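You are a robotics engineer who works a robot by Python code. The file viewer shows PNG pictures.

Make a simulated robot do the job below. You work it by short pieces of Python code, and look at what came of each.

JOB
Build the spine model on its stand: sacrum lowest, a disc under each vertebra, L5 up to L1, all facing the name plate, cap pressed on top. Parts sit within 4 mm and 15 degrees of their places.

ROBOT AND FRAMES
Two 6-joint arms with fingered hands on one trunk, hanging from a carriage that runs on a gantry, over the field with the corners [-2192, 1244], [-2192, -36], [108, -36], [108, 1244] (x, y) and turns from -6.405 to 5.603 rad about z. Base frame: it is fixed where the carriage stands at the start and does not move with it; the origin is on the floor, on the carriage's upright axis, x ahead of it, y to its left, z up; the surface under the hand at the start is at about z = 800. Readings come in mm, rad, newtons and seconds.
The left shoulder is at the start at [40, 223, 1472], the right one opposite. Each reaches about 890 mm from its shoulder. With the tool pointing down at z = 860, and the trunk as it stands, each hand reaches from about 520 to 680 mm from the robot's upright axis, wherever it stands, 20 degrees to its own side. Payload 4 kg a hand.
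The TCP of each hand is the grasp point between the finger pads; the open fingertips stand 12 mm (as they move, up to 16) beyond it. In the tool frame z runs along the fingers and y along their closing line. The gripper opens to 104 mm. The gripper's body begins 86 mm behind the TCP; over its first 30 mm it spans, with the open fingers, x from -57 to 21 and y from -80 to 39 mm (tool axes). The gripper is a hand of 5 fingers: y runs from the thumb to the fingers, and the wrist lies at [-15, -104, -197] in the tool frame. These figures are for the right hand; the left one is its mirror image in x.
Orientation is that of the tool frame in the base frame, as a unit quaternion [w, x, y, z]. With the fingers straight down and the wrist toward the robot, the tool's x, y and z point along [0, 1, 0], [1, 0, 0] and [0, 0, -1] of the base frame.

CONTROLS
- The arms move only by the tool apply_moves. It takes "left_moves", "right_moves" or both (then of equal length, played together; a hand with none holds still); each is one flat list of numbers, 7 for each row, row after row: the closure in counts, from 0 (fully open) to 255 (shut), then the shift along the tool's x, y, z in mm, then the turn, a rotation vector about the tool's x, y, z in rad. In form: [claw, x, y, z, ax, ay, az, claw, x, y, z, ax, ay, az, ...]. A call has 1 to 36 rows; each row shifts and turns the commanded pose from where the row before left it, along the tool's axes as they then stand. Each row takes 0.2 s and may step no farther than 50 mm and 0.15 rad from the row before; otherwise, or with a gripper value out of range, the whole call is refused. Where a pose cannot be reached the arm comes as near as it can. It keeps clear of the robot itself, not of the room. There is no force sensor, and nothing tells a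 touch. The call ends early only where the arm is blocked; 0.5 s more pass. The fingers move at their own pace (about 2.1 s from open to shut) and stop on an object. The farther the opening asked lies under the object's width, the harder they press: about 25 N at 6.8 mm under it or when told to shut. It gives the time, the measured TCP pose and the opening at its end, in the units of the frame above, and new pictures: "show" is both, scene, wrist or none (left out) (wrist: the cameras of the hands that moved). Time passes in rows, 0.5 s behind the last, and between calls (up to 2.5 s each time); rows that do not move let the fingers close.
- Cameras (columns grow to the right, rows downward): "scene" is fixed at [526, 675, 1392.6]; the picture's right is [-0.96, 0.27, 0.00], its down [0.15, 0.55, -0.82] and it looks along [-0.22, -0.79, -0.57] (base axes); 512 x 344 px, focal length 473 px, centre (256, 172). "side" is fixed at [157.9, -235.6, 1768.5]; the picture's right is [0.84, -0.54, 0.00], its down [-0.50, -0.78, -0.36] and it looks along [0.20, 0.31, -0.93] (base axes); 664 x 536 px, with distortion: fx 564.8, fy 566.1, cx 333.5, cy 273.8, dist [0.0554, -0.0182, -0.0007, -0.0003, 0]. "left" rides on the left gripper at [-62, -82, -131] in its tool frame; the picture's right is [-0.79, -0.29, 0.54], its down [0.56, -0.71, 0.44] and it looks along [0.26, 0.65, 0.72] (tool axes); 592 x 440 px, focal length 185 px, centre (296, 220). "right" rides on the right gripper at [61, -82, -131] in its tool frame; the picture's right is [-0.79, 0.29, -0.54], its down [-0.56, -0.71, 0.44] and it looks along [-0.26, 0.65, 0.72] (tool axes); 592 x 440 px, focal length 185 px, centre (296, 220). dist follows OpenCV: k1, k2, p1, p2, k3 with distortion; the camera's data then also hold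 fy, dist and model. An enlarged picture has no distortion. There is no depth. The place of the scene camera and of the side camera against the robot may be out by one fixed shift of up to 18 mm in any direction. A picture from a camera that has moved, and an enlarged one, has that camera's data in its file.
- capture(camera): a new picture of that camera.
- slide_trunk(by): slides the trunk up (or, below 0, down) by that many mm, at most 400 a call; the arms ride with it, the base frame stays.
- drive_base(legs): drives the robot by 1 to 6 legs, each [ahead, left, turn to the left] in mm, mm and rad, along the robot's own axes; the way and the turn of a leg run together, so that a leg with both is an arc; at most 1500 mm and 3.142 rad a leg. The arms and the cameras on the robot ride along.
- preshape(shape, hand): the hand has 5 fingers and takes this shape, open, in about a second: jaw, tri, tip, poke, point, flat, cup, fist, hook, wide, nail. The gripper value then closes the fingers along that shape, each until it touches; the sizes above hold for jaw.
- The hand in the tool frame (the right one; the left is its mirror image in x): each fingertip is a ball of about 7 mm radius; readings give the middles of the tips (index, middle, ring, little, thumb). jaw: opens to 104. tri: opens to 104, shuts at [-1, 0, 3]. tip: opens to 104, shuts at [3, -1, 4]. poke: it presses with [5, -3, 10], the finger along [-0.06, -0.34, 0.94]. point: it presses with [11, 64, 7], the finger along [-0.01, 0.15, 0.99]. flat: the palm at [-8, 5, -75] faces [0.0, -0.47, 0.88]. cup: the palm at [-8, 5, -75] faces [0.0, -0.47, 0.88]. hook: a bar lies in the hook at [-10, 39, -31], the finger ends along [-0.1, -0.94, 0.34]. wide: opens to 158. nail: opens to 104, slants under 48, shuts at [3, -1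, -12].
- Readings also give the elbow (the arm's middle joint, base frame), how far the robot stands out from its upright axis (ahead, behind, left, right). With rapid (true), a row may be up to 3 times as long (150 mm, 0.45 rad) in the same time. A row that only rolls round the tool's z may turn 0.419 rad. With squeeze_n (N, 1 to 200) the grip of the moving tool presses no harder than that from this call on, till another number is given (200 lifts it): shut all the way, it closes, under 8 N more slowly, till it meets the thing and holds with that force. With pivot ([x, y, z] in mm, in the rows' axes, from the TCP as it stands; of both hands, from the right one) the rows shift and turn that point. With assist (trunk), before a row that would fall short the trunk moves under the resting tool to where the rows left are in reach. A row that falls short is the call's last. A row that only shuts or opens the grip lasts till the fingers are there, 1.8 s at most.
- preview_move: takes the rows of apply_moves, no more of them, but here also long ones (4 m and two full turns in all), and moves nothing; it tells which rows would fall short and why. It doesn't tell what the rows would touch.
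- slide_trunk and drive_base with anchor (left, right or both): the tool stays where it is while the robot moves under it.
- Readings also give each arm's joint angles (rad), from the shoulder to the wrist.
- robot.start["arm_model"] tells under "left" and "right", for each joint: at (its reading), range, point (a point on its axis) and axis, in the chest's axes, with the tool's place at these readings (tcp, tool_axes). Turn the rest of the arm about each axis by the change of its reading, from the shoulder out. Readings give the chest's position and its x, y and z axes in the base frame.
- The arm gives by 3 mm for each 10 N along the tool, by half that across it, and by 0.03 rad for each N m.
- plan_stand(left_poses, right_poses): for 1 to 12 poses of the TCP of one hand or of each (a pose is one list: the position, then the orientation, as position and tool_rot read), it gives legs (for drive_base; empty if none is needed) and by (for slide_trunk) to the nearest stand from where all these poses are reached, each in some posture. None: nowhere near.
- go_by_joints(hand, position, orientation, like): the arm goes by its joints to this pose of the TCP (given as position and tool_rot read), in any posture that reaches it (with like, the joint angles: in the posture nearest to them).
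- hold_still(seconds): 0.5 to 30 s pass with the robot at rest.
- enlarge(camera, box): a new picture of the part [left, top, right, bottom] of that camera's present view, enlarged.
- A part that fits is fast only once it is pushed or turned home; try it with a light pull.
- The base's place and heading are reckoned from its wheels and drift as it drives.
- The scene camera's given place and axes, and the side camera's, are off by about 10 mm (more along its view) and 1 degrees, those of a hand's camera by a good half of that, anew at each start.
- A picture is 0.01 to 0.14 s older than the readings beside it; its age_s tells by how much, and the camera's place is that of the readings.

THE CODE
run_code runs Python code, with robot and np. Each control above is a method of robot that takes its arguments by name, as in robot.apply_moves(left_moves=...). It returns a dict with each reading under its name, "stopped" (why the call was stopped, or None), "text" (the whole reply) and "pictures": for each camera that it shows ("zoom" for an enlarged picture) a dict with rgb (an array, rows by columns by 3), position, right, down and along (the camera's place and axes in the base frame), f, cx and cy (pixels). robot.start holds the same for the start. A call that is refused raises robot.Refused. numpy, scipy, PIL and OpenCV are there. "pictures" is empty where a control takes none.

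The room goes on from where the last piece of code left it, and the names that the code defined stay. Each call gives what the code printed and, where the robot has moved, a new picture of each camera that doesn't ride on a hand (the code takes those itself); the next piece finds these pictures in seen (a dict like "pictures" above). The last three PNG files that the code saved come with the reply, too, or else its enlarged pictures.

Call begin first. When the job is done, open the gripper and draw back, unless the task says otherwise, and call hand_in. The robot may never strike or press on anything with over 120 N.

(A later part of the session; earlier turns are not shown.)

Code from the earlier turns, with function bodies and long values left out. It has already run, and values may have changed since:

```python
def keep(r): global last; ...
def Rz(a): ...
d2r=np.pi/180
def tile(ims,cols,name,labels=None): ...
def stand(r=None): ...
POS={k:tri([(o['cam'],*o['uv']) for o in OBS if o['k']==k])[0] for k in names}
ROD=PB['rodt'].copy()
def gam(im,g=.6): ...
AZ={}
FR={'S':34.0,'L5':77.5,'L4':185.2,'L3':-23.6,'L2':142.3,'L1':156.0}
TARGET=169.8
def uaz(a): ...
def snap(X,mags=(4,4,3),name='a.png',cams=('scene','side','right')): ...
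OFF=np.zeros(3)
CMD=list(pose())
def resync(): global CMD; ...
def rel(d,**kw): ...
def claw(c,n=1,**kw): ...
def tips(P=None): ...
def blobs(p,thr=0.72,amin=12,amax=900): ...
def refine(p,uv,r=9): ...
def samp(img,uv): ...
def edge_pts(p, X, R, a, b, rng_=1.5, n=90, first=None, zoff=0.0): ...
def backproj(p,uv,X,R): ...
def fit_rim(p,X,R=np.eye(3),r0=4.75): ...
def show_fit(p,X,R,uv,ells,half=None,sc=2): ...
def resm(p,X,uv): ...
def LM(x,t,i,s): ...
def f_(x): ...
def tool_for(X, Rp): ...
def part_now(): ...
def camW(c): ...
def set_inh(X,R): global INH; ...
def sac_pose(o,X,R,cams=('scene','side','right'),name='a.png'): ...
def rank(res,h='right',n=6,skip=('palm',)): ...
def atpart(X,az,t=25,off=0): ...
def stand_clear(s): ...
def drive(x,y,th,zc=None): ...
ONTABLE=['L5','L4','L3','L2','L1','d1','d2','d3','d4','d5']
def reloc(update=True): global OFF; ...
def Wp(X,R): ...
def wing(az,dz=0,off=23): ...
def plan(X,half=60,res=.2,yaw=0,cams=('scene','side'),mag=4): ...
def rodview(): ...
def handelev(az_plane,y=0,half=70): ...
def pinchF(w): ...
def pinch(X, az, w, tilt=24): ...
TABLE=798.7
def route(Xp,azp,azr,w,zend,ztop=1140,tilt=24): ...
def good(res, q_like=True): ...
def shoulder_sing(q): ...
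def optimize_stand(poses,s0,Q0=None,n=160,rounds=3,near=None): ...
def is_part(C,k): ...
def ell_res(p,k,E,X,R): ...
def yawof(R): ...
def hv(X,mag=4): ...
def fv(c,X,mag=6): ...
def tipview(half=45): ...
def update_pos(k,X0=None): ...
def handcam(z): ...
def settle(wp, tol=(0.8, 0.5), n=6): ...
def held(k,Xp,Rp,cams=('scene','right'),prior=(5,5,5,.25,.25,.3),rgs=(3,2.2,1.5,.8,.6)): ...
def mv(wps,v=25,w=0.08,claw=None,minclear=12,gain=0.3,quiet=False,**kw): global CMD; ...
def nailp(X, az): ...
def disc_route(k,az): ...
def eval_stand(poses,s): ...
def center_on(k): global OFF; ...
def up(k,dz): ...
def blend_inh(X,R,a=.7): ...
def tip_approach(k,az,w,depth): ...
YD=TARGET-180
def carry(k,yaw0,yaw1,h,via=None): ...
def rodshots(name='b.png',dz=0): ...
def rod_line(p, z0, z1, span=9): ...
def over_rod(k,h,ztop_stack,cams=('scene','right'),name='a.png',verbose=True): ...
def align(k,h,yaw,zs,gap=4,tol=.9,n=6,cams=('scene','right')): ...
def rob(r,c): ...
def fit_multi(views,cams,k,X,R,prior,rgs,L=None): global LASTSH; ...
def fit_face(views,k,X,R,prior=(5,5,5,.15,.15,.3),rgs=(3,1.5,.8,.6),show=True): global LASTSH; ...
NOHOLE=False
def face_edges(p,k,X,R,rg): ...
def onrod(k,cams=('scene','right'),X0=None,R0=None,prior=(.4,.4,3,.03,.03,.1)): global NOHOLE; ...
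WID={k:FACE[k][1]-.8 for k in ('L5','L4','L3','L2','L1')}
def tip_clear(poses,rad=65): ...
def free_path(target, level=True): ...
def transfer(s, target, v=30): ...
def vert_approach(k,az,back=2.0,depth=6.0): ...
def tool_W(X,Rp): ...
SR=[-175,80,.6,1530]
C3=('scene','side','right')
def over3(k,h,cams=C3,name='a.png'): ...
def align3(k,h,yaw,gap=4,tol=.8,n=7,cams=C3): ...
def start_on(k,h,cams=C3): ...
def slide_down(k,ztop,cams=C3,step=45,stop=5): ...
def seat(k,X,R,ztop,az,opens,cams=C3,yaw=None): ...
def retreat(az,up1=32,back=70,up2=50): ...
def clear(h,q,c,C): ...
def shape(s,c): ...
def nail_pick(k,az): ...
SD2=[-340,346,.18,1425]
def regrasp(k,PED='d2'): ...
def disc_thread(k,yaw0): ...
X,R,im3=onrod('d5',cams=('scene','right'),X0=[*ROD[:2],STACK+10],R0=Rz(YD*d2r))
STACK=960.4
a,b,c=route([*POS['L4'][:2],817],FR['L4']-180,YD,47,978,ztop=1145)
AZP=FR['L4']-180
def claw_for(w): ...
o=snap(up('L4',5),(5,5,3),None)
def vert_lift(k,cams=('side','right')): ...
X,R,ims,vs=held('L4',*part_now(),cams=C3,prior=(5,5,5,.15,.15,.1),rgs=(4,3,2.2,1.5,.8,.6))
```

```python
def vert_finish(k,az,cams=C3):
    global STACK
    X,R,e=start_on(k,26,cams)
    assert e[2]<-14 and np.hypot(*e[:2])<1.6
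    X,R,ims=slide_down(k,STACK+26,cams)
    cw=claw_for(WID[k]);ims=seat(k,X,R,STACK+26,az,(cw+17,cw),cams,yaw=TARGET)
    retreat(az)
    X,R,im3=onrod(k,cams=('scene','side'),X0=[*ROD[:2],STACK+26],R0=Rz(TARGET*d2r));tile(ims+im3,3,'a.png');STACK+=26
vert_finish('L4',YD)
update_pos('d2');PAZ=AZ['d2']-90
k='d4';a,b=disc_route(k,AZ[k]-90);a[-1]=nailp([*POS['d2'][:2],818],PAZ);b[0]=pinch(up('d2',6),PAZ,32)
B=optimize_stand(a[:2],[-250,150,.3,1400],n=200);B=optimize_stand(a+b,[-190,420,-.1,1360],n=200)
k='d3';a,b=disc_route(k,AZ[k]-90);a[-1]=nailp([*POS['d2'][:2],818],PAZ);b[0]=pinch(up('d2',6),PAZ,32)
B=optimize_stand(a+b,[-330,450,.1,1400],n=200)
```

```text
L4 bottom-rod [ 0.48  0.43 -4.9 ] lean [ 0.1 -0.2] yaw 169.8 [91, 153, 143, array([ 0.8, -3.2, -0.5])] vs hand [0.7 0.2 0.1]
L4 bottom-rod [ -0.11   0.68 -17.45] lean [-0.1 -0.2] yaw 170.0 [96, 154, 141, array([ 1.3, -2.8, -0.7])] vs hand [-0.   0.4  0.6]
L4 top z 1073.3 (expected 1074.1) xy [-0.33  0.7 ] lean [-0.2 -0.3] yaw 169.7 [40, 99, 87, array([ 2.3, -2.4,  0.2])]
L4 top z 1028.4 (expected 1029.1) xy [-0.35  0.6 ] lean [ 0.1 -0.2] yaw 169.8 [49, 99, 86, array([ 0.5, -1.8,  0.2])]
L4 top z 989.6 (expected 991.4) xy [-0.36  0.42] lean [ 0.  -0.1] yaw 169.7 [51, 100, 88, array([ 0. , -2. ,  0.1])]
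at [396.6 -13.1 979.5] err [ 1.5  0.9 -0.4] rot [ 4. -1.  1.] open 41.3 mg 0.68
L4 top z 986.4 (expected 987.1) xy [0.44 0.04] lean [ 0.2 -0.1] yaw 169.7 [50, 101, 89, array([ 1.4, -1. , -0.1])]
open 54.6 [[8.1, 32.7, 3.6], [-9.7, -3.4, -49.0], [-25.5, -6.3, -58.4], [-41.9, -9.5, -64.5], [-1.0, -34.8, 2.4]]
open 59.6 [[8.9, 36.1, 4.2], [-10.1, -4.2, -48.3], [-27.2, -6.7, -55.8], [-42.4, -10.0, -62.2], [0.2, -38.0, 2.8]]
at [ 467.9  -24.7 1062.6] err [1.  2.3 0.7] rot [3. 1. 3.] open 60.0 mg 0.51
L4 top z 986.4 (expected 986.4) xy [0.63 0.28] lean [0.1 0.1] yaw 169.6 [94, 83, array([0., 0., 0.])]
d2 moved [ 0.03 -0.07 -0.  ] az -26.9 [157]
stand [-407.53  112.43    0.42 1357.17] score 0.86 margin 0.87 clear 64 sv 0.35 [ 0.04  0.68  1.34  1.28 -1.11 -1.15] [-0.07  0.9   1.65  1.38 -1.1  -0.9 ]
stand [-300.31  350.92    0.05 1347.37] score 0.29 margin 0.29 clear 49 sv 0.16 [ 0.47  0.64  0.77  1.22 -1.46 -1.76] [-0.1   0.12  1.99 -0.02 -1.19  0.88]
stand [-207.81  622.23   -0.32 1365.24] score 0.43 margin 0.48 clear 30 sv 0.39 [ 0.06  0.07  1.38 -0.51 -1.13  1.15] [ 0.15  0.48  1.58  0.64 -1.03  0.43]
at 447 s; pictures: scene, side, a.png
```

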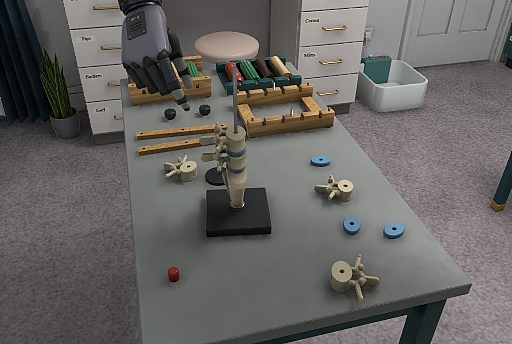

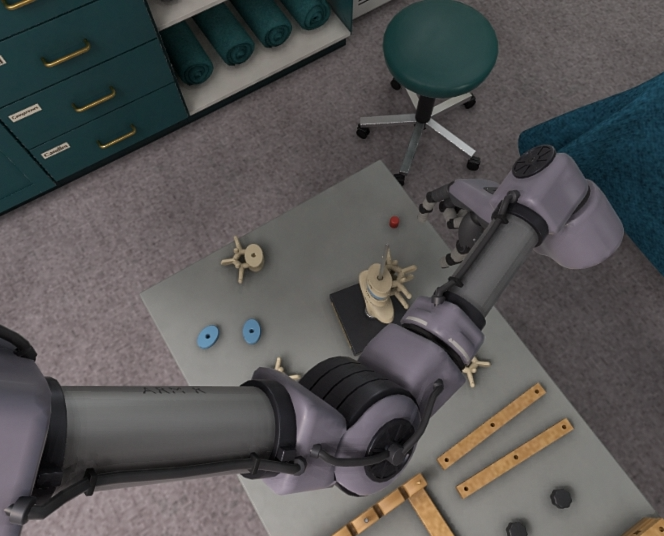

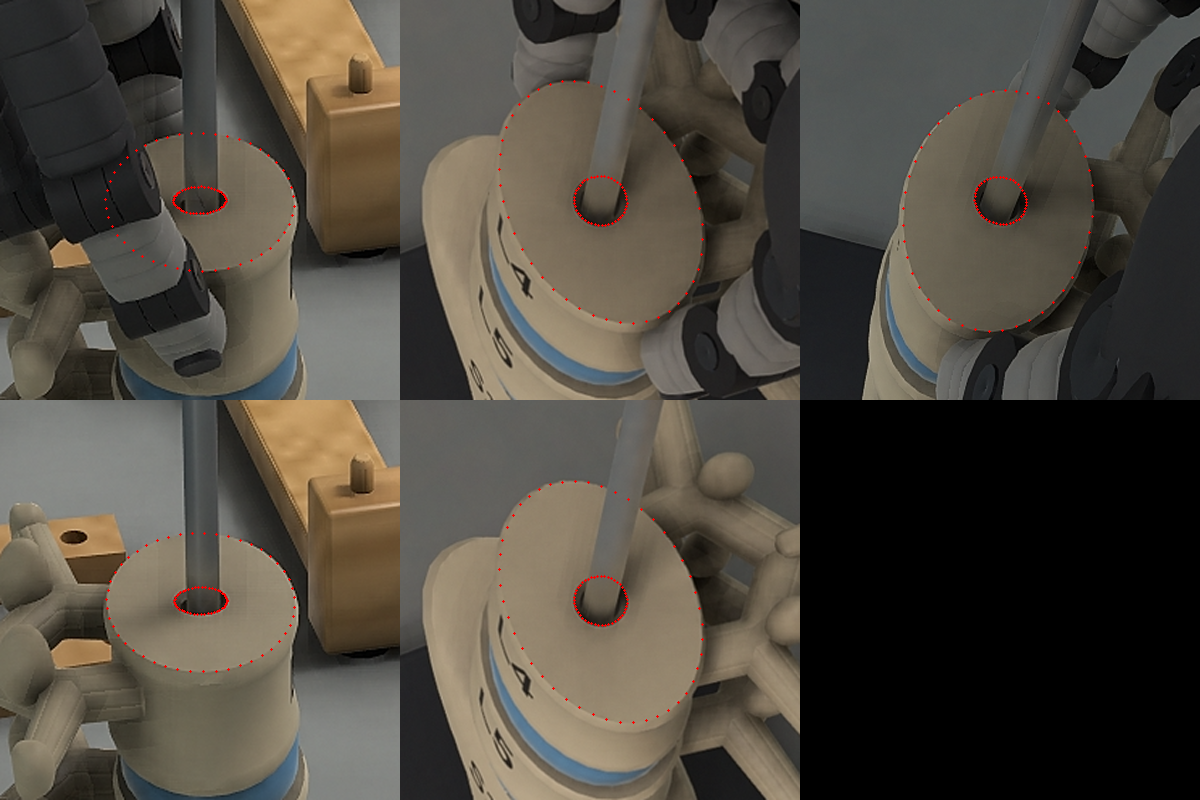

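```python
def nail_pick(k,az,cams=('scene','right')):
    P=lambda z:Wp(*nailp([*POS[k][:2],z],az));pr=(5,5,5,.1,.1,.2) if len(cams)>1 else (3,3,.5,.05,.05,.15)
    shape('nail',150)
    mv(free_path(P(900)),v=25,quiet=True);reloc()
    mv([P(842)],v=15,minclear=0,quiet=True);center_on(k)
    mv([P(824)],v=8,minclear=0,quiet=True);center_on(k)
    mv([P(TABLE+15)],v=5,minclear=0,quiet=True);center_on(k)
    mv([P(TABLE+11.5)],v=2,minclear=0,gain=.2);mv([P(TABLE+9.3)],v=2,minclear=0,gain=0)
    claw(255,2,squeeze_n=5)
    X,R,ims,vs=held(k,POS[k],Rz(AZ[k]*d2r),cams,pr);set_inh(X,R)
    rel([0,0,32],v=8,minclear=0,gain=0)
    X,R,ims2,vs2=held(k,*part_now(),cams,pr);blend_inh(X,R);tile(ims+ims2,4,'a.png');ONTABLE.remove(k)
    return X,R
transfer([-390,112,.42,1400],nailp([166,-139,1020],AZ['d4']-90))
X,R=nail_pick('d4',AZ['d4']-90,('right',))
```

```text
Traceback (most recent call last):
  File "code83", line 15, in <module>
    transfer([-390,112,.42,1400],nailp([166,-139,1020],AZ['d4']-90))
    ~~~~~~~~^^^^^^^^^^^^^^^^^^^^^^^^^^^^^^^^^^^^^^^^^^^^^^^^^^^^^^^^
  File "code67", line 36, in transfer
    mv(free_path((pp,Q@R)),v=v,w=.1,quiet=True)
       ~~~~~~~~~^^^^^^^^^^
  File "code67", line 27, in free_path
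    if best is None or min(best[2]['clear'].values())<20 or best[2]['margin']<.05: raise RuntimeError(f'no free path {best and best[2]}')
                                                                                   ^^^^^^^^^^^^^^^^^^^^^^^^^^^^^^^^^^^^^^^^^^^^^^^^^^^^^^
RuntimeError: no free path None
at 447 s; pictures: none, as the robot has not moved
```

```python
def transfer(s,target,v=30):
    s0=stand();zc=max(s0[3],s[3],1490);p,R=Wp(*target)
    if CMD[0][2]<900: rel([0,0,900-CMD[0][2]],v=20,minclear=0,quiet=True)
    if zc>s0[3]+3:
        keep(robot.slide_trunk(by=float(zc-s0[3])));resync();s0=stand()
    Q=Rz(s0[2]-s[2]);pp=Q@(p-[s[0],s[1],0])+[s0[0],s0[1],0];pp[2]=p[2]+(s0[3]-s[3]);err=None
    for z,push in ((pp[2],0),(max(pp[2],1175),0),(max(pp[2],1175),60),(max(pp[2],1205),60),(max(pp[2],1205),120)):
        try:
            wps=free_path((np.r_[pp[:2],z]+Rz(s0[2])@[push,0,0],Q@R));mv(wps,v=v,w=.1,quiet=True);drive(*s);err=None;break
        except RuntimeError as e:
            err=e
            if 'stopped' in str(e): raise
    if err: raise err
    reloc()
transfer([-390,112,.42,1400],nailp([166,-139,1020],AZ['d4']-90))
X,R=nail_pick('d4',AZ['d4']-90,('right',))
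```

```text
stand [-385.9   108.6     0.42 1400.  ] clear 51 tcp [ 229.5 -112.3 1049.4]
reloc ['L3', 'L2', 'L1', 'd2', 'd3', 'd4'] OFF [-0.72  2.06] -0.03 rms 0.15
open 41.2 [[8.8, 26.5, -12.4], [-10.1, -4.8, -47.3], [-27.2, -6.7, -55.8], [-42.4, -10.0, -62.2], [0.3, -29.7, -12.7]]
reloc ['L3', 'L1', 'd2', 'd3', 'd4'] OFF [0.84 2.87] 0.04 rms 0.09
d4 seen at [-0.18 -3.1   0.  ] yaw -0.5 [117]
d4 seen at [-1.41  1.03  0.  ] yaw -0.8 [133]
d4 seen at [1.21 0.08 0.  ] yaw -0.8 [127]
at [ 170.6 -138.   797.4] err [-0.8  0.5  0. ] rot [0. 0. 5.] open 42.0 mg 0.95
at [ 171.  -138.6  795.2] err [-0.4 -0.1  0. ] rot [ 0.  0. -5.] open 42.0 mg 0.95
open 27.8 [[8.0, 19.0, -11.7], [-10.1, -3.6, -52.8], [-25.7, -6.7, -62.2], [-41.8, -10.0, -65.3], [0.6, -23.1, -12.4]]
d4 d [ 0.03 -0.76  0.04] lean [ 0.18 -0.23] yaw 80.9 [129, array([ 0. , -0.2,  0.3])]
at [ 171.1 -138.3  826.8] err [-0.3  0.2 -0.4] rot [ 0.  0. -5.] open 27.2 mg 0.94
d4 d [ 0.19  0.09 -0.01] lean [0.72 0.56] yaw 83.4 [137, array([ 0. ,  0. , -0.1])]
at 466 s; pictures: scene, side, a.png
```

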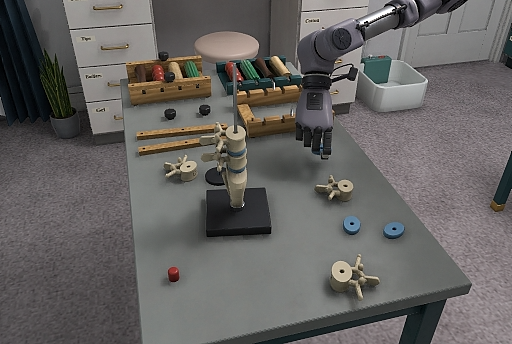

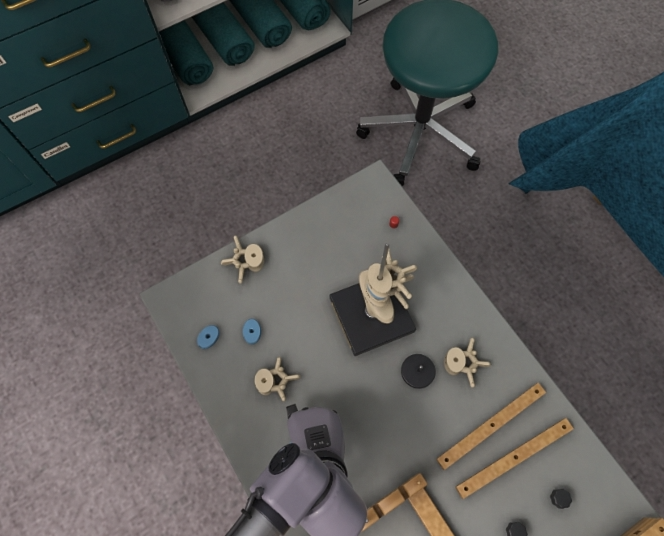

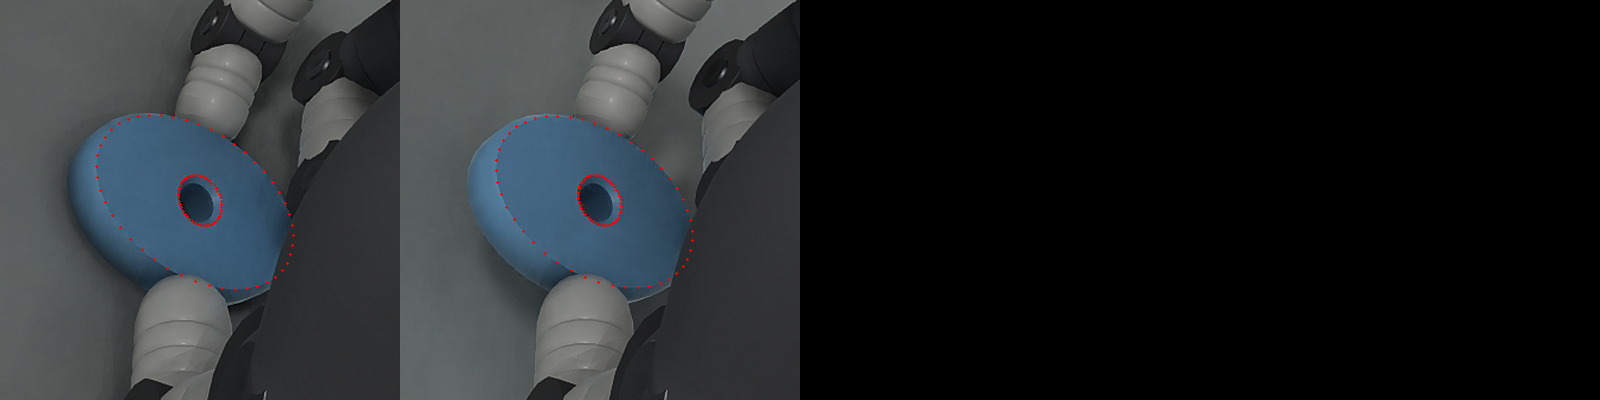

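```python
transfer(SD2,tool_W(up('d2',150),Rz(AZ['d2']*d2r)),v=22)
mv([tool_for(up('d2',90),Rz(AZ['d2']*d2r))],v=18,quiet=True)
X,R,ims,vs=held('d4',*part_now(),rgs=(4,3,2.2,1.5,.8,.6));blend_inh(X,R,.8)
X,R=regrasp('d4')
```

```text
stand [-340.4   347.3     0.18 1425.4 ] clear 108 tcp [186.9  73.9 943.7]
reloc ['d2'] OFF [1.34 2.91] 0.04 rms 0.0
d4 d [ 0.57  2.73 -1.64] lean [-2.03  1.51] yaw -27.9 [131, 121, array([-0.7,  0.4,  0.1])]
d4 d [ 0.82  1.76 -0.41] lean [-0.29  0.17] yaw -26.9 [138, 124, array([ 0.5, -0.9,  0.4])]
at [185.7  71.8 807.4] err [-0.1  0.6  0.6] rot [ 0. -4.  1.] open 26.9 mg 0.45
open 36.2 [[8.1, 23.7, -10.9], [-9.7, -4.3, -47.5], [-26.3, -6.5, -55.5], [-41.8, -9.9, -62.8], [0.5, -26.3, -12.2]]
open 41.6 [[8.0, 27.8, -11.7], [-10.3, -3.8, -47.3], [-25.9, -6.8, -54.5], [-41.4, -10.3, -62.0], [-0.2, -29.6, -13.5]]
open 41.0 [[8.4, 26.2, 3.8], [-10.1, -3.8, -47.7], [-25.6, -6.6, -55.7], [-42.0, -9.7, -62.3], [0.5, -28.9, 2.6]]
d4 moved [-0.39  0.   -0.  ] az -27.6 [156]
at [186.2  73.6 849.2] err [ 0.9 -0.8 -1. ] rot [-2. -1.  1.] open 42.0 mg 0.48
at [186.   74.7 831.2] err [ 0.7  0.3 -1. ] rot [-1.  2.  2.] open 42.0 mg 0.58
d4 seen at [-0.23 -0.43  0.  ] yaw -0.3 [97]
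at [186.4  74.3 817.1] err [1.3 0.3 0.4] rot [-1. -3.  2.] open 42.0 mg 0.57
d4 seen at [1.71 1.3  0.  ] yaw 0.4 [112]
settled 0 [-0.1 -0.7  0.4]
open 31.1 [[6.6, 21.5, 4.3], [-9.5, -3.7, -50.9], [-25.4, -7.1, -58.9], [-41.9, -10.1, -65.0], [0.5, -21.5, 3.5]]
d4 d [ 0.84 -0.92  0.82] lean [-0.83 -0.35] yaw -26.9 [133, 106, array([ 0. , -0. , -0.2])]
d4 d [-0.7  -1.34 -1.63] lean [-0.68 -0.29] yaw -27.3 [121, 111, array([-0.7, -0.7,  0.5])]
at 494 s; pictures: scene, side, a.png
```

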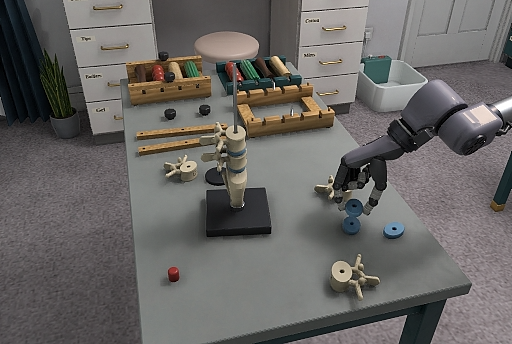

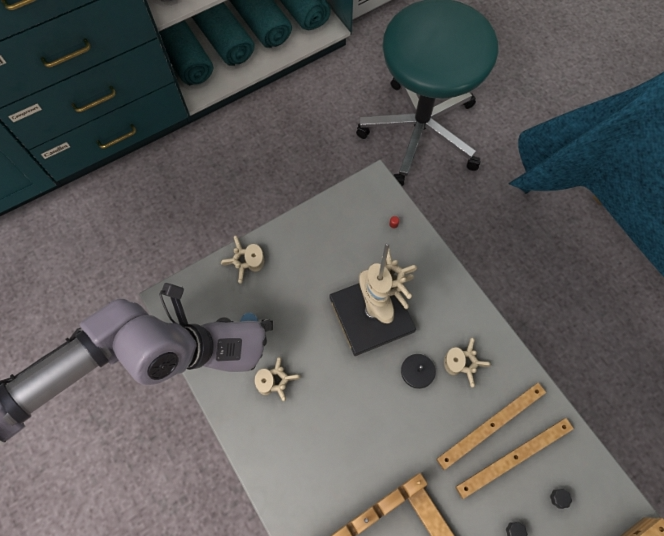

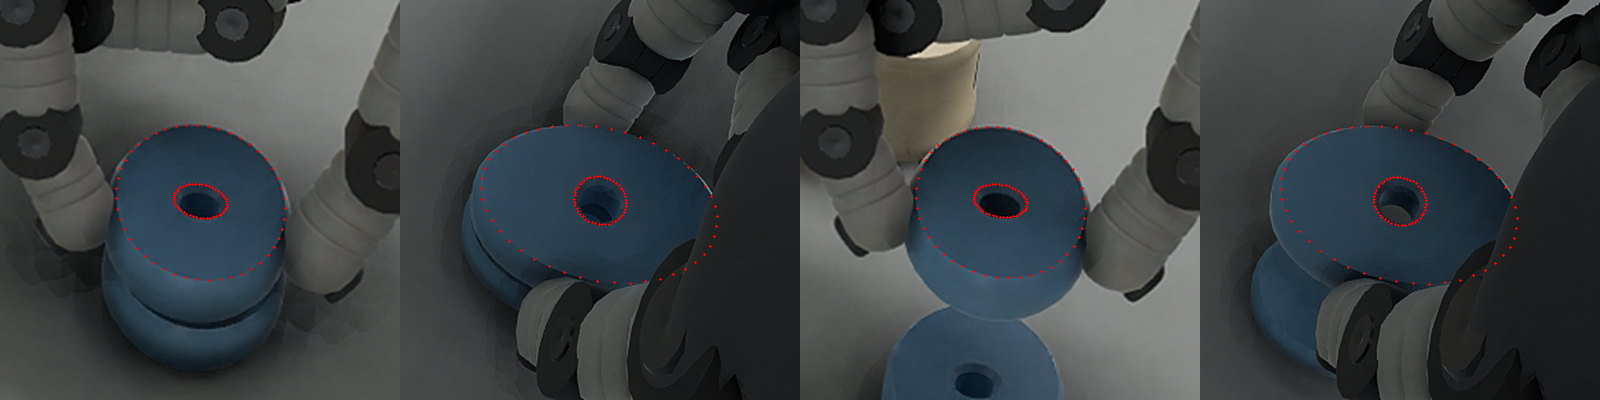

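```python
def stack_ref(kt):
    # sideways offset of the top vertebra as seen by the hand camera
    global NOHOLE
    Xs,Rs=SEAT[kt];z=hv(Xs,4);NOHOLE=True
    try: X,R,inl,ims=fit_face([z],kt,Xs,Rs,prior=(2.5,2.5,.01,.002,.002,.004),rgs=(4,3,1.5,.8,.6))
    finally: NOHOLE=False
    d=ROD-z['position'];d[2]=0;d/=np.linalg.norm(d);L=np.cross(d,[0,0,1.]);return (X-Xs)@L,L,inl[0],ims[0]
SEAT={'L4':(np.array([ROD[0]+.63,ROD[1]+.28,986.4]),Rz(169.6*d2r))};TOPV='L4'
def over_rod(k,h,ztop_stack,cams=('scene','right'),name='a.png'):
    Xp,Rp=part_now();off,L,n_,im=stack_ref(TOPV)
    if n_<15 or abs(off)>4: print('no stack reference',off,n_);off=0
    z=hv(Xp);z['position']=z['position']-off*L;vs=[fv('scene',Xp),z]
    X,R,inl,ims=fit_multi(vs,cams,k,Xp,Rp,(5,5,5,.1,.1,.2),(3,2.2,1.5,.8,.6))
    A=[];b=[];ims=[];inl=[]
    for c,p in zip(cams,vs):
        X1,R1,n1,im1=fit_face([p],k,X if c!='right' else X+LASTSH,R,prior=(3,3,3,.02,.02,.05),rgs=(1.2,.8,.6));ims+=im1;inl+=n1
        v=X1-p['position'];v/=np.linalg.norm(v);l=np.cross(v,[0,0,1.]);l/=np.linalg.norm(l);u=np.cross(l,v);w=1 if c!='right' else .1
        A+=[l,u*w];b+=[l@X1,u@X1*w]
    X=np.linalg.lstsq(np.array(A),np.array(b),rcond=None)[0];e=X-h*R[:,2]-ROD
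    print(k,'bottom-rod',e,'lean',(R[:2,2]/d2r).round(1),'yaw',round(yawof(R),1),inl,'| ref %.1f n %d'%(off,n_))
    if name: tile(ims+[im],3,name)
    return X,R,e
def sight_rod(k,yaw0):
    global OFF
    wps=carry(k,yaw0,YD,10)[:-1]+[tool_for(ROD+[0,0,10+22]+34*uaz(TARGET-270),Rz(YD*d2r))]
    mv(wps,v=20,w=.06)
    pr=hv(ROD-[0,0,30],4);off,sl,ql,L,im=rod_line(pr,max(STACK+10,ROD[2]-90),ROD[2]-5);o2,L2,n_,im2=stack_ref(TOPV)
    print('rod offset %.1f slope %.3f q %.1f; stack offset %.1f n %d'%(off,sl,ql,o2,n_));tile([im,im2,pr['rgb']],3,'b.png')
    if ql>1.5 and abs(off)<5: OFF[:2]+=(off*L)[:2]
    mv([tool_for(ROD+[0,0,10+22],Rz(YD*d2r)),tool_for(ROD+[0,0,10+10],Rz(YD*d2r))],v=8)
sight_rod('d4',yawof(R))
print(align('d4',10,YD,STACK))
```

```text
at [ 380.9  -46.6 1141.7] err [-0.5 -0.8  0.1] rot [ 4. -4. -0.] open 30.6 mg 0.5
rod offset 1.5 slope 0.000 q 2.7; stack offset 1.2 n 60
at [ 386.7  -13.9 1130.3] err [-0.8 -0.   0.7] rot [ 4.  3. -2.] open 30.6 mg 0.67
d4 bottom-rod [ 1.53 -1.18 11.  ] lean [ 1.4 -0.7] yaw -9.8 [135, 104] | ref 1.5 n 52
d4 bottom-rod [-0.64 -1.18  3.97] lean [-1.4  0.6] yaw -9.4 [131, 104] | ref 1.9 n 57
d4 bottom-rod [-0.47 -0.58  5.32] lean [-0.4  0.2] yaw -11.1 [132, 100] | ref 0.9 n 59
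True
at 504 s; pictures: scene, side, b.png, a.png
```

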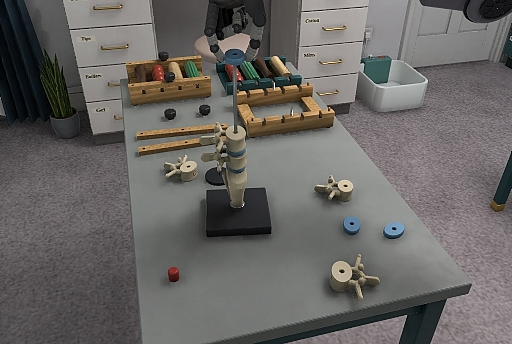

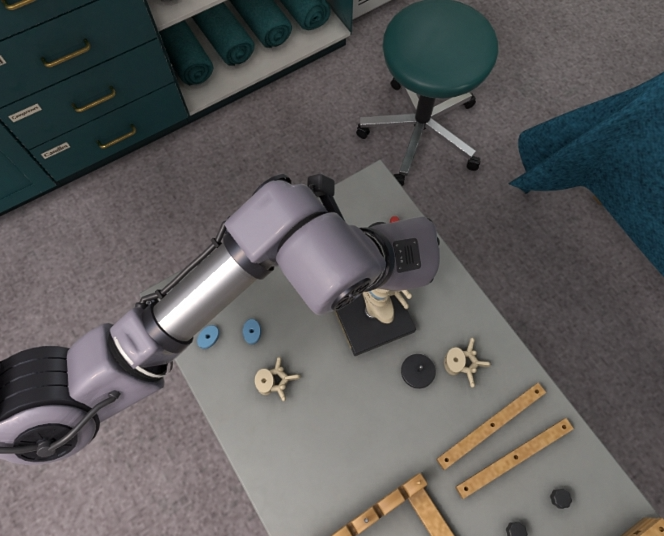

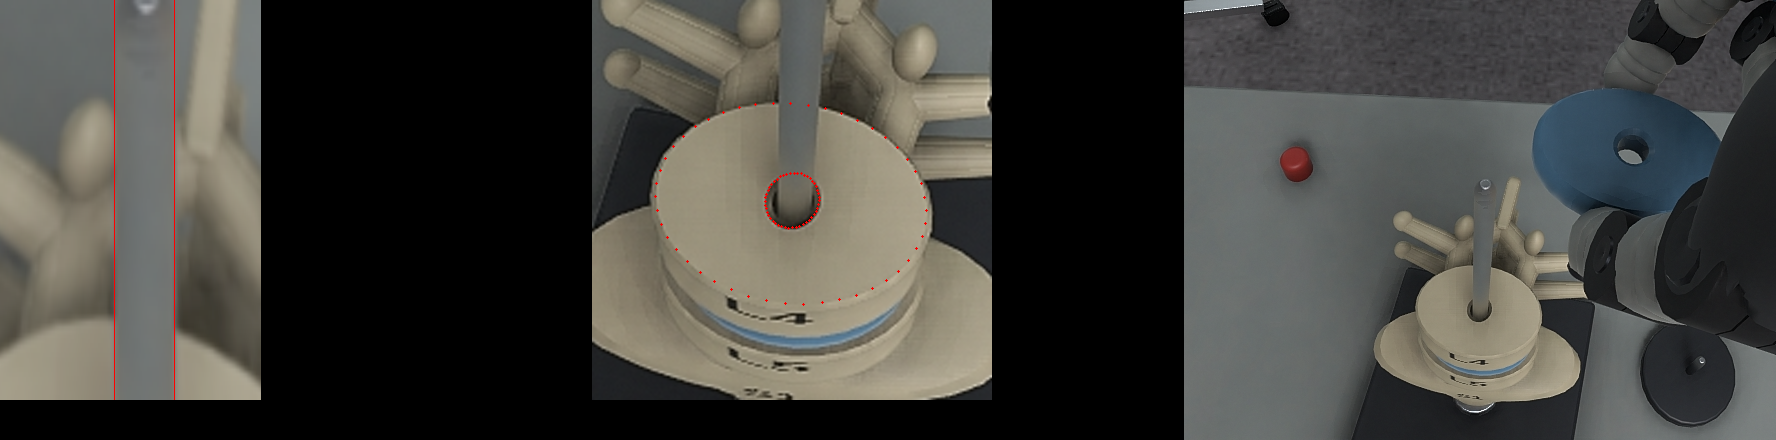

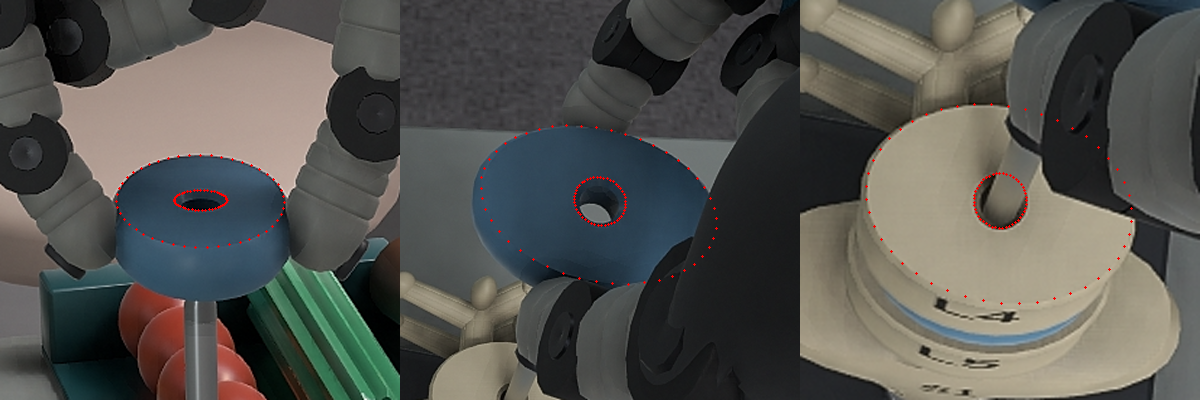

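```python
def disc_finish(k):
    global STACK
    C2=('scene','right')
    rel([0,0,-9.5],v=2,gain=0,minclear=-15,quiet=True)
    X,R,e=over_rod(k,10,STACK)
    assert e[2]<-2 and np.hypot(*R[:2,2])<5*d2r
    rel([0,0,-14],v=3,gain=0,minclear=-15,quiet=True)
    X,R,im0=onrod(k);assert abs(X[2]-part_now()[0][2])<2.5 and np.hypot(*R[:2,2])<5*d2r
    X,R,ims=slide_down(k,STACK+10,cams=C2,stop=6)
    ims=seat(k,X,R,STACK+10.6,TARGET-270,(178,162),cams=C2)
    retreat(TARGET-270,up1=28)
    X,R,im3=onrod(k,cams=C2,X0=[*ROD[:2],STACK+10],R0=Rz(YD*d2r));STACK+=10
    tile(im0+ims+im3,4,'a.png')
disc_finish('d4')
print('L3 front grasp')
a,b,c=route([*POS['L3'][:2],815],FR['L3'],TARGET-360,44,1012,ztop=1145)
Bp=optimize_stand(a,[-300,350,.6,1400],n=220);Br=optimize_stand(b[-1:]+c,[-100,450,-.1,1480],n=220)
print('L3 back grasp')
a2,_,_=route([*POS['L3'][:2],815],FR['L3']-180,YD,44,1012,ztop=1145);Bp2=optimize_stand(a2,[-250,600,0,1400],n=300)
```

```text
d4 bottom-rod [ 0.24 -0.44 -4.96] lean [-0. -0.] yaw -10.8 [130, 108] | ref 1.1 n 57
d4 top z 1102.2 (expected 1102.2) xy [ 0.34 -0.19] lean [-0.2  0.1] yaw -10.8 [84, 59, array([-3.6, -0.6, -1.3])]
d4 top z 1057.5 (expected 1057.2) xy [-0.61  0.05] lean [-0.3  0.6] yaw -10.7 [80, 66, array([-2.4, -0.9,  0.3])]
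d4 top z 1013.1 (expected 1012.2) xy [-0.45  0.1 ] lean [ 2.9 -0.6] yaw -4.9 [84, 45, array([-1.1,  1.5, -1.8])]
d4 top z 1002.5 (expected 1002.4) xy [-0.62  0.07] lean [ 3.  -0.5] yaw -4.9 [82, 39, array([-1.1,  0.1, -1.6])]
at [384.8 -12.7 993.6] err [-1.9 -0.3 -0.6] rot [-6. -0. -3.] open 31.2 mg 0.86
d4 top z 996.7 (expected 996.7) xy [-0.55  0.14] lean [ 3.2 -0.6] yaw -4.6 [78, 36, array([-1.8,  1.5, -1.6])]
open 31.5 [[7.0, 21.1, 4.2], [-10.3, -3.2, -56.7], [-27.0, -5.3, -64.6], [-43.5, -8.1, -69.8], [0.3, -23.4, 3.2]]
open 38.2 [[8.4, 24.7, 4.6], [-9.8, -3.9, -48.3], [-25.4, -7.1, -55.5], [-42.0, -10.5, -63.0], [0.3, -26.5, 2.9]]
at [ 373.2  -86.  1072.4] err [-0.6 -1.7  0.2] rot [-4.  3. -0.] open 38.1 mg 0.88
d4 top z 996.2 (expected 996.4) xy [-0.51  0.03] lean [-0.3  0.1] yaw -11.3 [87, 77, array([-3.4, -0.1, -0.6])]
L3 front grasp
stand [-307.52  325.19    0.22 1366.27] score -0.03 margin 0.22 clear -2 sv 0.26 [ 0.54  0.22  0.93  0.91 -1.42 -0.87] [ 0.51  0.32  1.56  1.03 -1.79 -0.4 ]
stand [ -97.43  621.71   -0.11 1532.55] score 0.49 margin 0.49 clear 95 sv 0.32 [ 0.38  0.47  1.42 -0.21 -1.52  1.79] [ 0.38  0.36  0.95 -0.37 -1.08  1.97]
L3 back grasp
stand [-136.44  614.49   -0.07 1481.09] score 0.37 margin 0.37 clear 29 sv 0.35 [ 0.12 -0.01  0.91 -0.82 -1.15  2.6 ] [ 0.02 -0.03  1.66 -0.75 -1.62  2.14]
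at 517 s; pictures: scene, side, a.png
```

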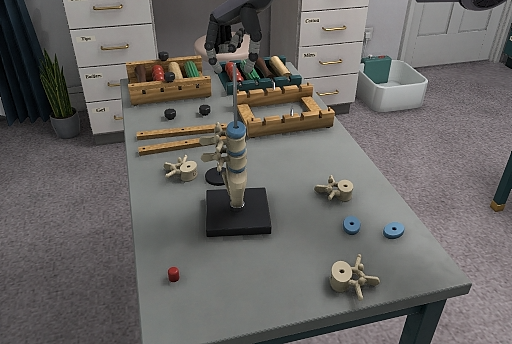

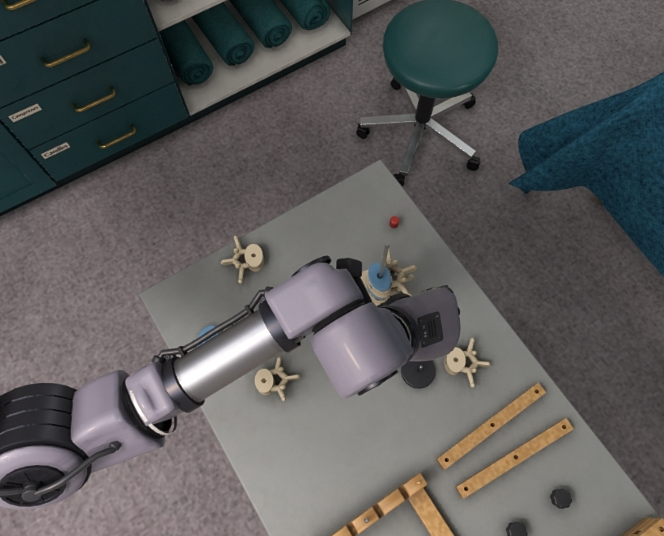

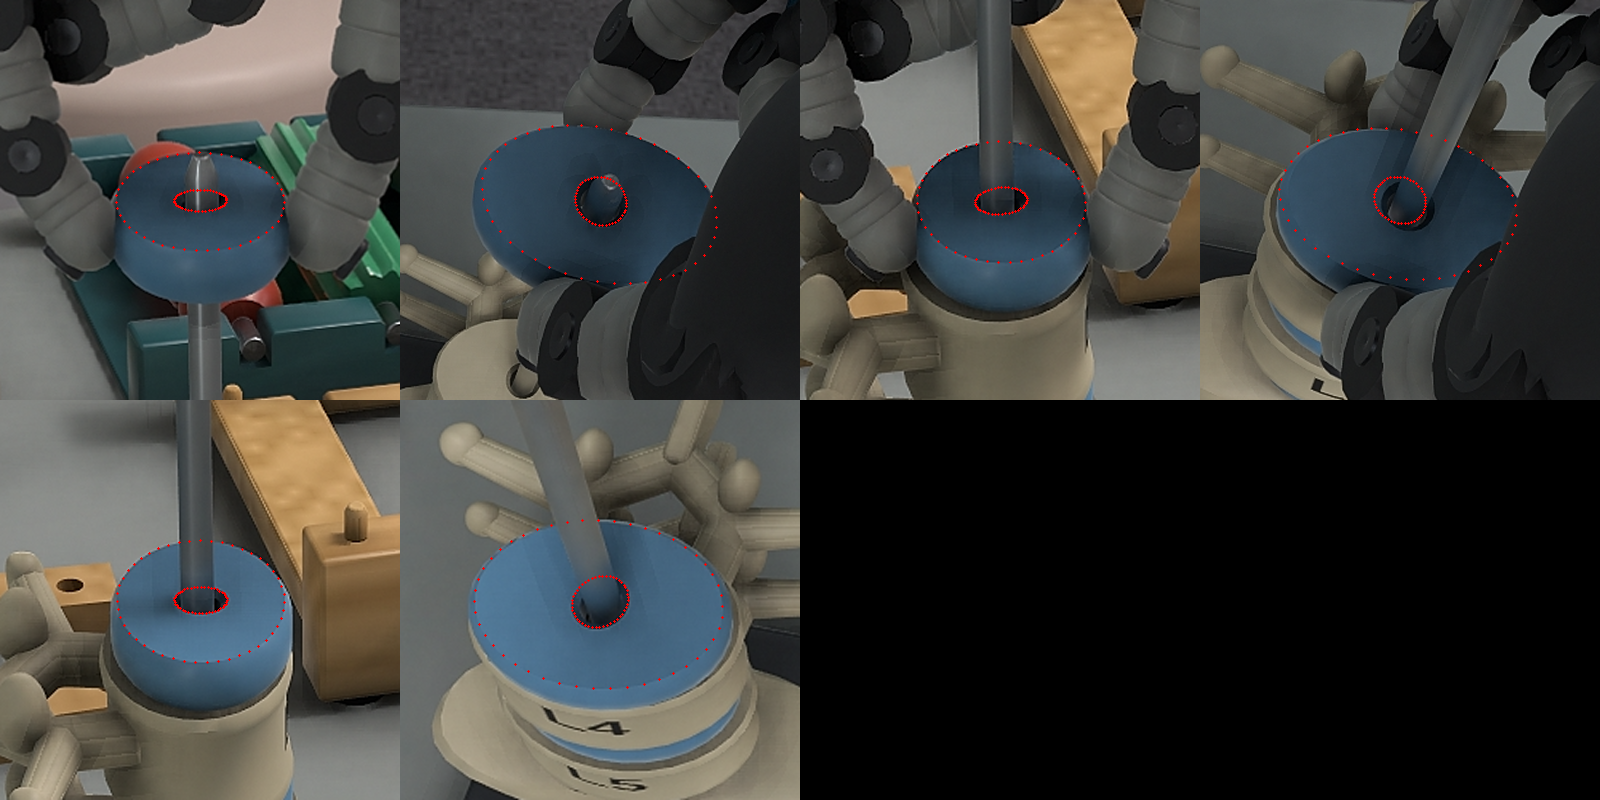

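```python
AZP=FR['L3']-180
transfer([-140,610,-.07,1480],pinch([*POS['L3'][:2],1010],AZP+25,44))
shape('tip',claw_for(WID['L3']))
mv([Wp(*pinch([*POS['L3'][:2],1000],AZP,44))],v=25,w=.1);reloc()
mv(free_path(Wp(*pinch(up('L3',70),AZP,44))),v=25)
center_on('L3');ims=vert_approach('L3',AZP)
o=snap(up('L3',5),(5,5,3),None)
tile([gam(o[c]['rgb'],.8) for c in o],3,'a.png')
```

```text
stand [-139.3   608.1    -0.07 1480.5 ] clear 119 tcp [ 261.3  193.5 1009.6]
no landmark
open 54.9 [[9.1, 33.6, 3.7], [-10.1, -4.5, -47.3], [-25.4, -7.1, -55.5], [-41.7, -10.1, -62.2], [0.2, -37.0, 4.3]]
at [ 256.1  199.8 1001.1] err [-2.   0.5 -0.3] rot [ 1. -3.  0.] open 55.2 mg 0.34
reloc ['L1', 'd2'] OFF [2.13 1.45] 0.06 rms 0.09
at [256.3 199.  895.3] err [-1.2  0.4 -0.3] rot [3. 3. 0.] open 55.2 mg 0.34
L3 seen at [0.16 0.13 0.  ] yaw -0.8 [100]
at [254.8 199.8 857.3] err [-1.   0.2  1.7] rot [ 2.  5. -1.] open 55.2 mg 0.36
L3 seen at [ 0.17 -0.48  0.  ] yaw -1.2 [98]
at [254.6 199.1 837.9] err [-1.3 -0.1  0.3] rot [-2. -0. -0.] open 55.2 mg 0.37
L3 seen at [-0.08  1.37  0.  ] yaw -0.4 [125]
at [255.1 200.1 819.7] err [-0.8 -0.2  0.1] rot [-1. -2.  0.] open 55.2 mg 0.37
L3 seen at [0.02 0.32 0.  ] yaw 0.2 [151]
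settled 0 [-0.8 -0.4  0.1]
at 532 s; pictures: scene, side, a.png
```

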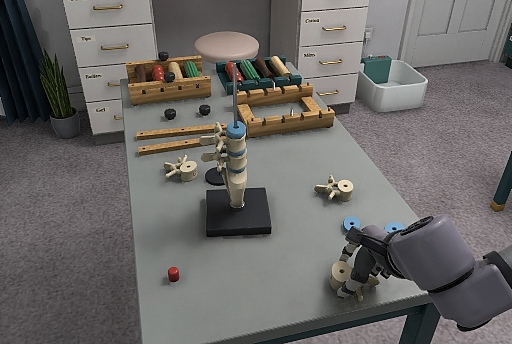

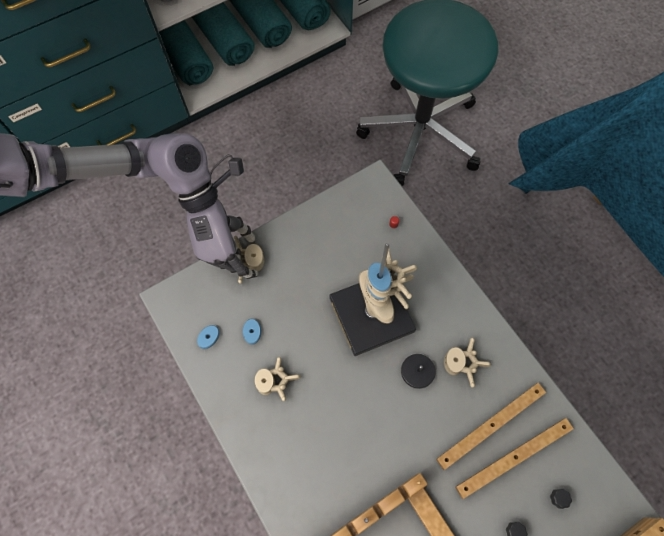

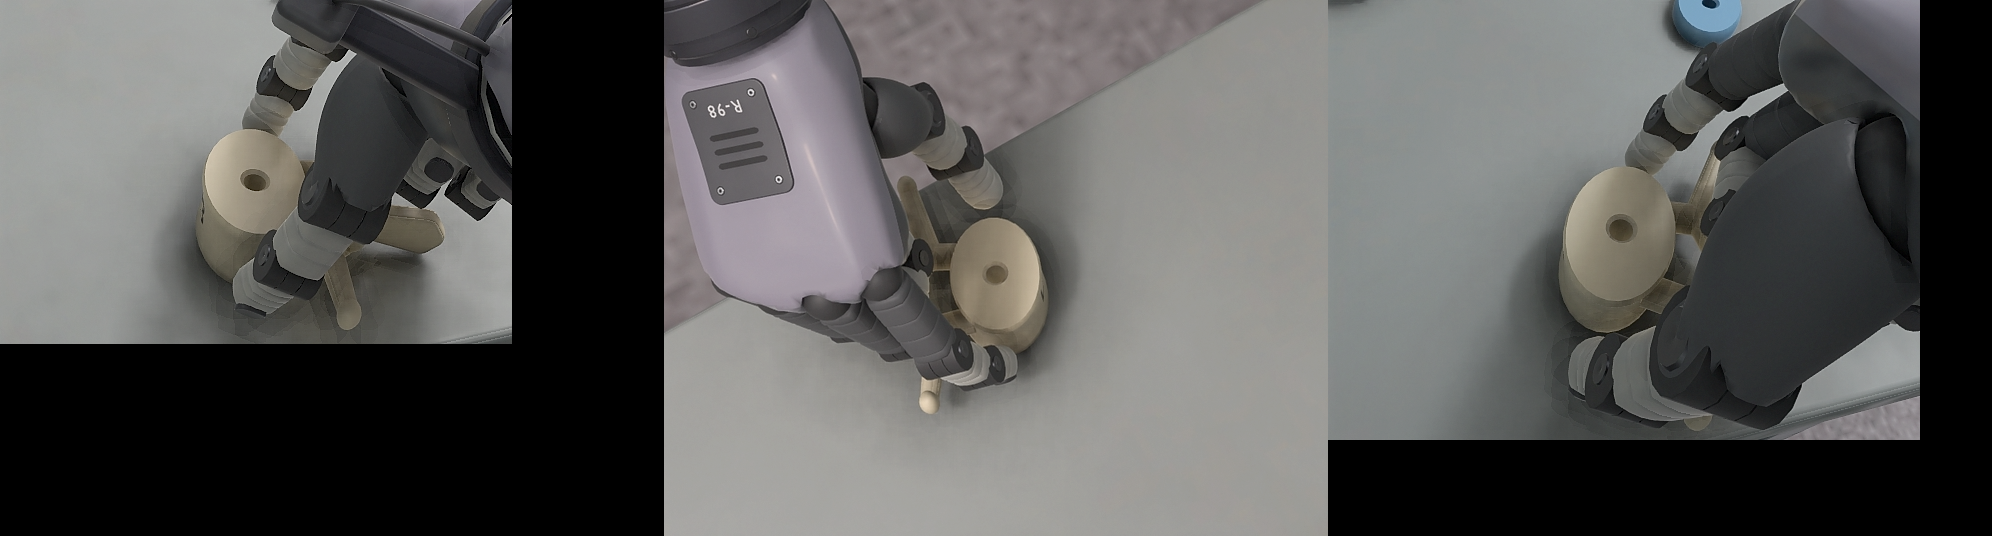

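```python
X,R=vert_lift('L3',C3)
assert np.hypot(*R[:2,2])<6*d2r
mv([tool_for(up('L3',150),Rz(FR['L3']*d2r)),tool_for(up('L3',220)+[40,0,0],Rz((FR['L3']+45)*d2r))],v=20,w=.08)
transfer(SR,tool_W(ROD+[0,0,26+70],Rz(TARGET*d2r)),v=22)
mv([tool_for(ROD+[0,0,26+15],Rz(TARGET*d2r))],v=12)
X,R,ims,vs=held('L3',*part_now(),cams=C3,prior=(5,5,5,.15,.15,.1),rgs=(4,3,2.2,1.5,.8,.6));blend_inh(X,R,.9)
print(align3('L3',26,TARGET))
```

```text
open 41.0 [[7.2, 26.9, 4.2], [-9.7, -4.3, -55.0], [-27.4, -6.0, -62.8], [-42.2, -9.6, -66.3], [-1.5, -28.5, 3.4]]
L3 d [1.17 1.97 0.62] lean [ 0.24 -0.02] yaw -21.1 [123, 117, 136, array([ 0. ,  0.1, -0.4])]
open 38.8 [[8.2, 25.2, 3.5], [-9.9, -3.1, -59.3], [-27.0, -3.6, -66.2], [-42.7, -8.3, -69.9], [-0.9, -28.0, 2.0]]
L3 d [ 1.39  0.43 -1.34] lean [-0.35  0.82] yaw -21.7 [127, 134, 146, array([ 0.7, -1.3,  0.9])]
at [ 294.8  191.5 1039.8] err [-0.7 -0.2 -0.2] rot [2. 1. 5.] open 38.8 mg 0.35
stand [-175.7    72.8     0.61 1528.4 ] clear 52 tcp [ 400.1   -9.9 1201.6]
reloc ['L2', 'L1', 'd2'] OFF [-1.35  0.36] -0.01 rms 0.19
at [ 394.2  -11.2 1147.9] err [-1.1 -1.3  0. ] rot [-5. -3.  7.] open 38.8 mg 0.67
L3 d [-0.03  3.42  1.37] lean [1.61 0.25] yaw 170.0 [93, 144, 146, array([ 0.9, -1.5, -0.2])]
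L3 bottom-rod [-1.04  2.84 16.38] lean [1.5 0.3] yaw 170.1 [93, 144, 141, array([ 0.9, -1.4, -0.1])] vs hand [0.  0.3 0.1]
L3 bottom-rod [0.6  1.31 4.42] lean [0.2 0. ] yaw 169.5 [95, 144, 139, array([ 1.1, -1.3, -1. ])] vs hand [0.7 1.3 0.4]
L3 bottom-rod [0.33 0.47 4.48] lean [ 0.1 -0.5] yaw 170.0 [97, 148, 138, array([ 0.8, -0.7,  0.5])] vs hand [0.4 0.2 0.5]
True
at 553 s; pictures: scene, side, b.png, a.png
```

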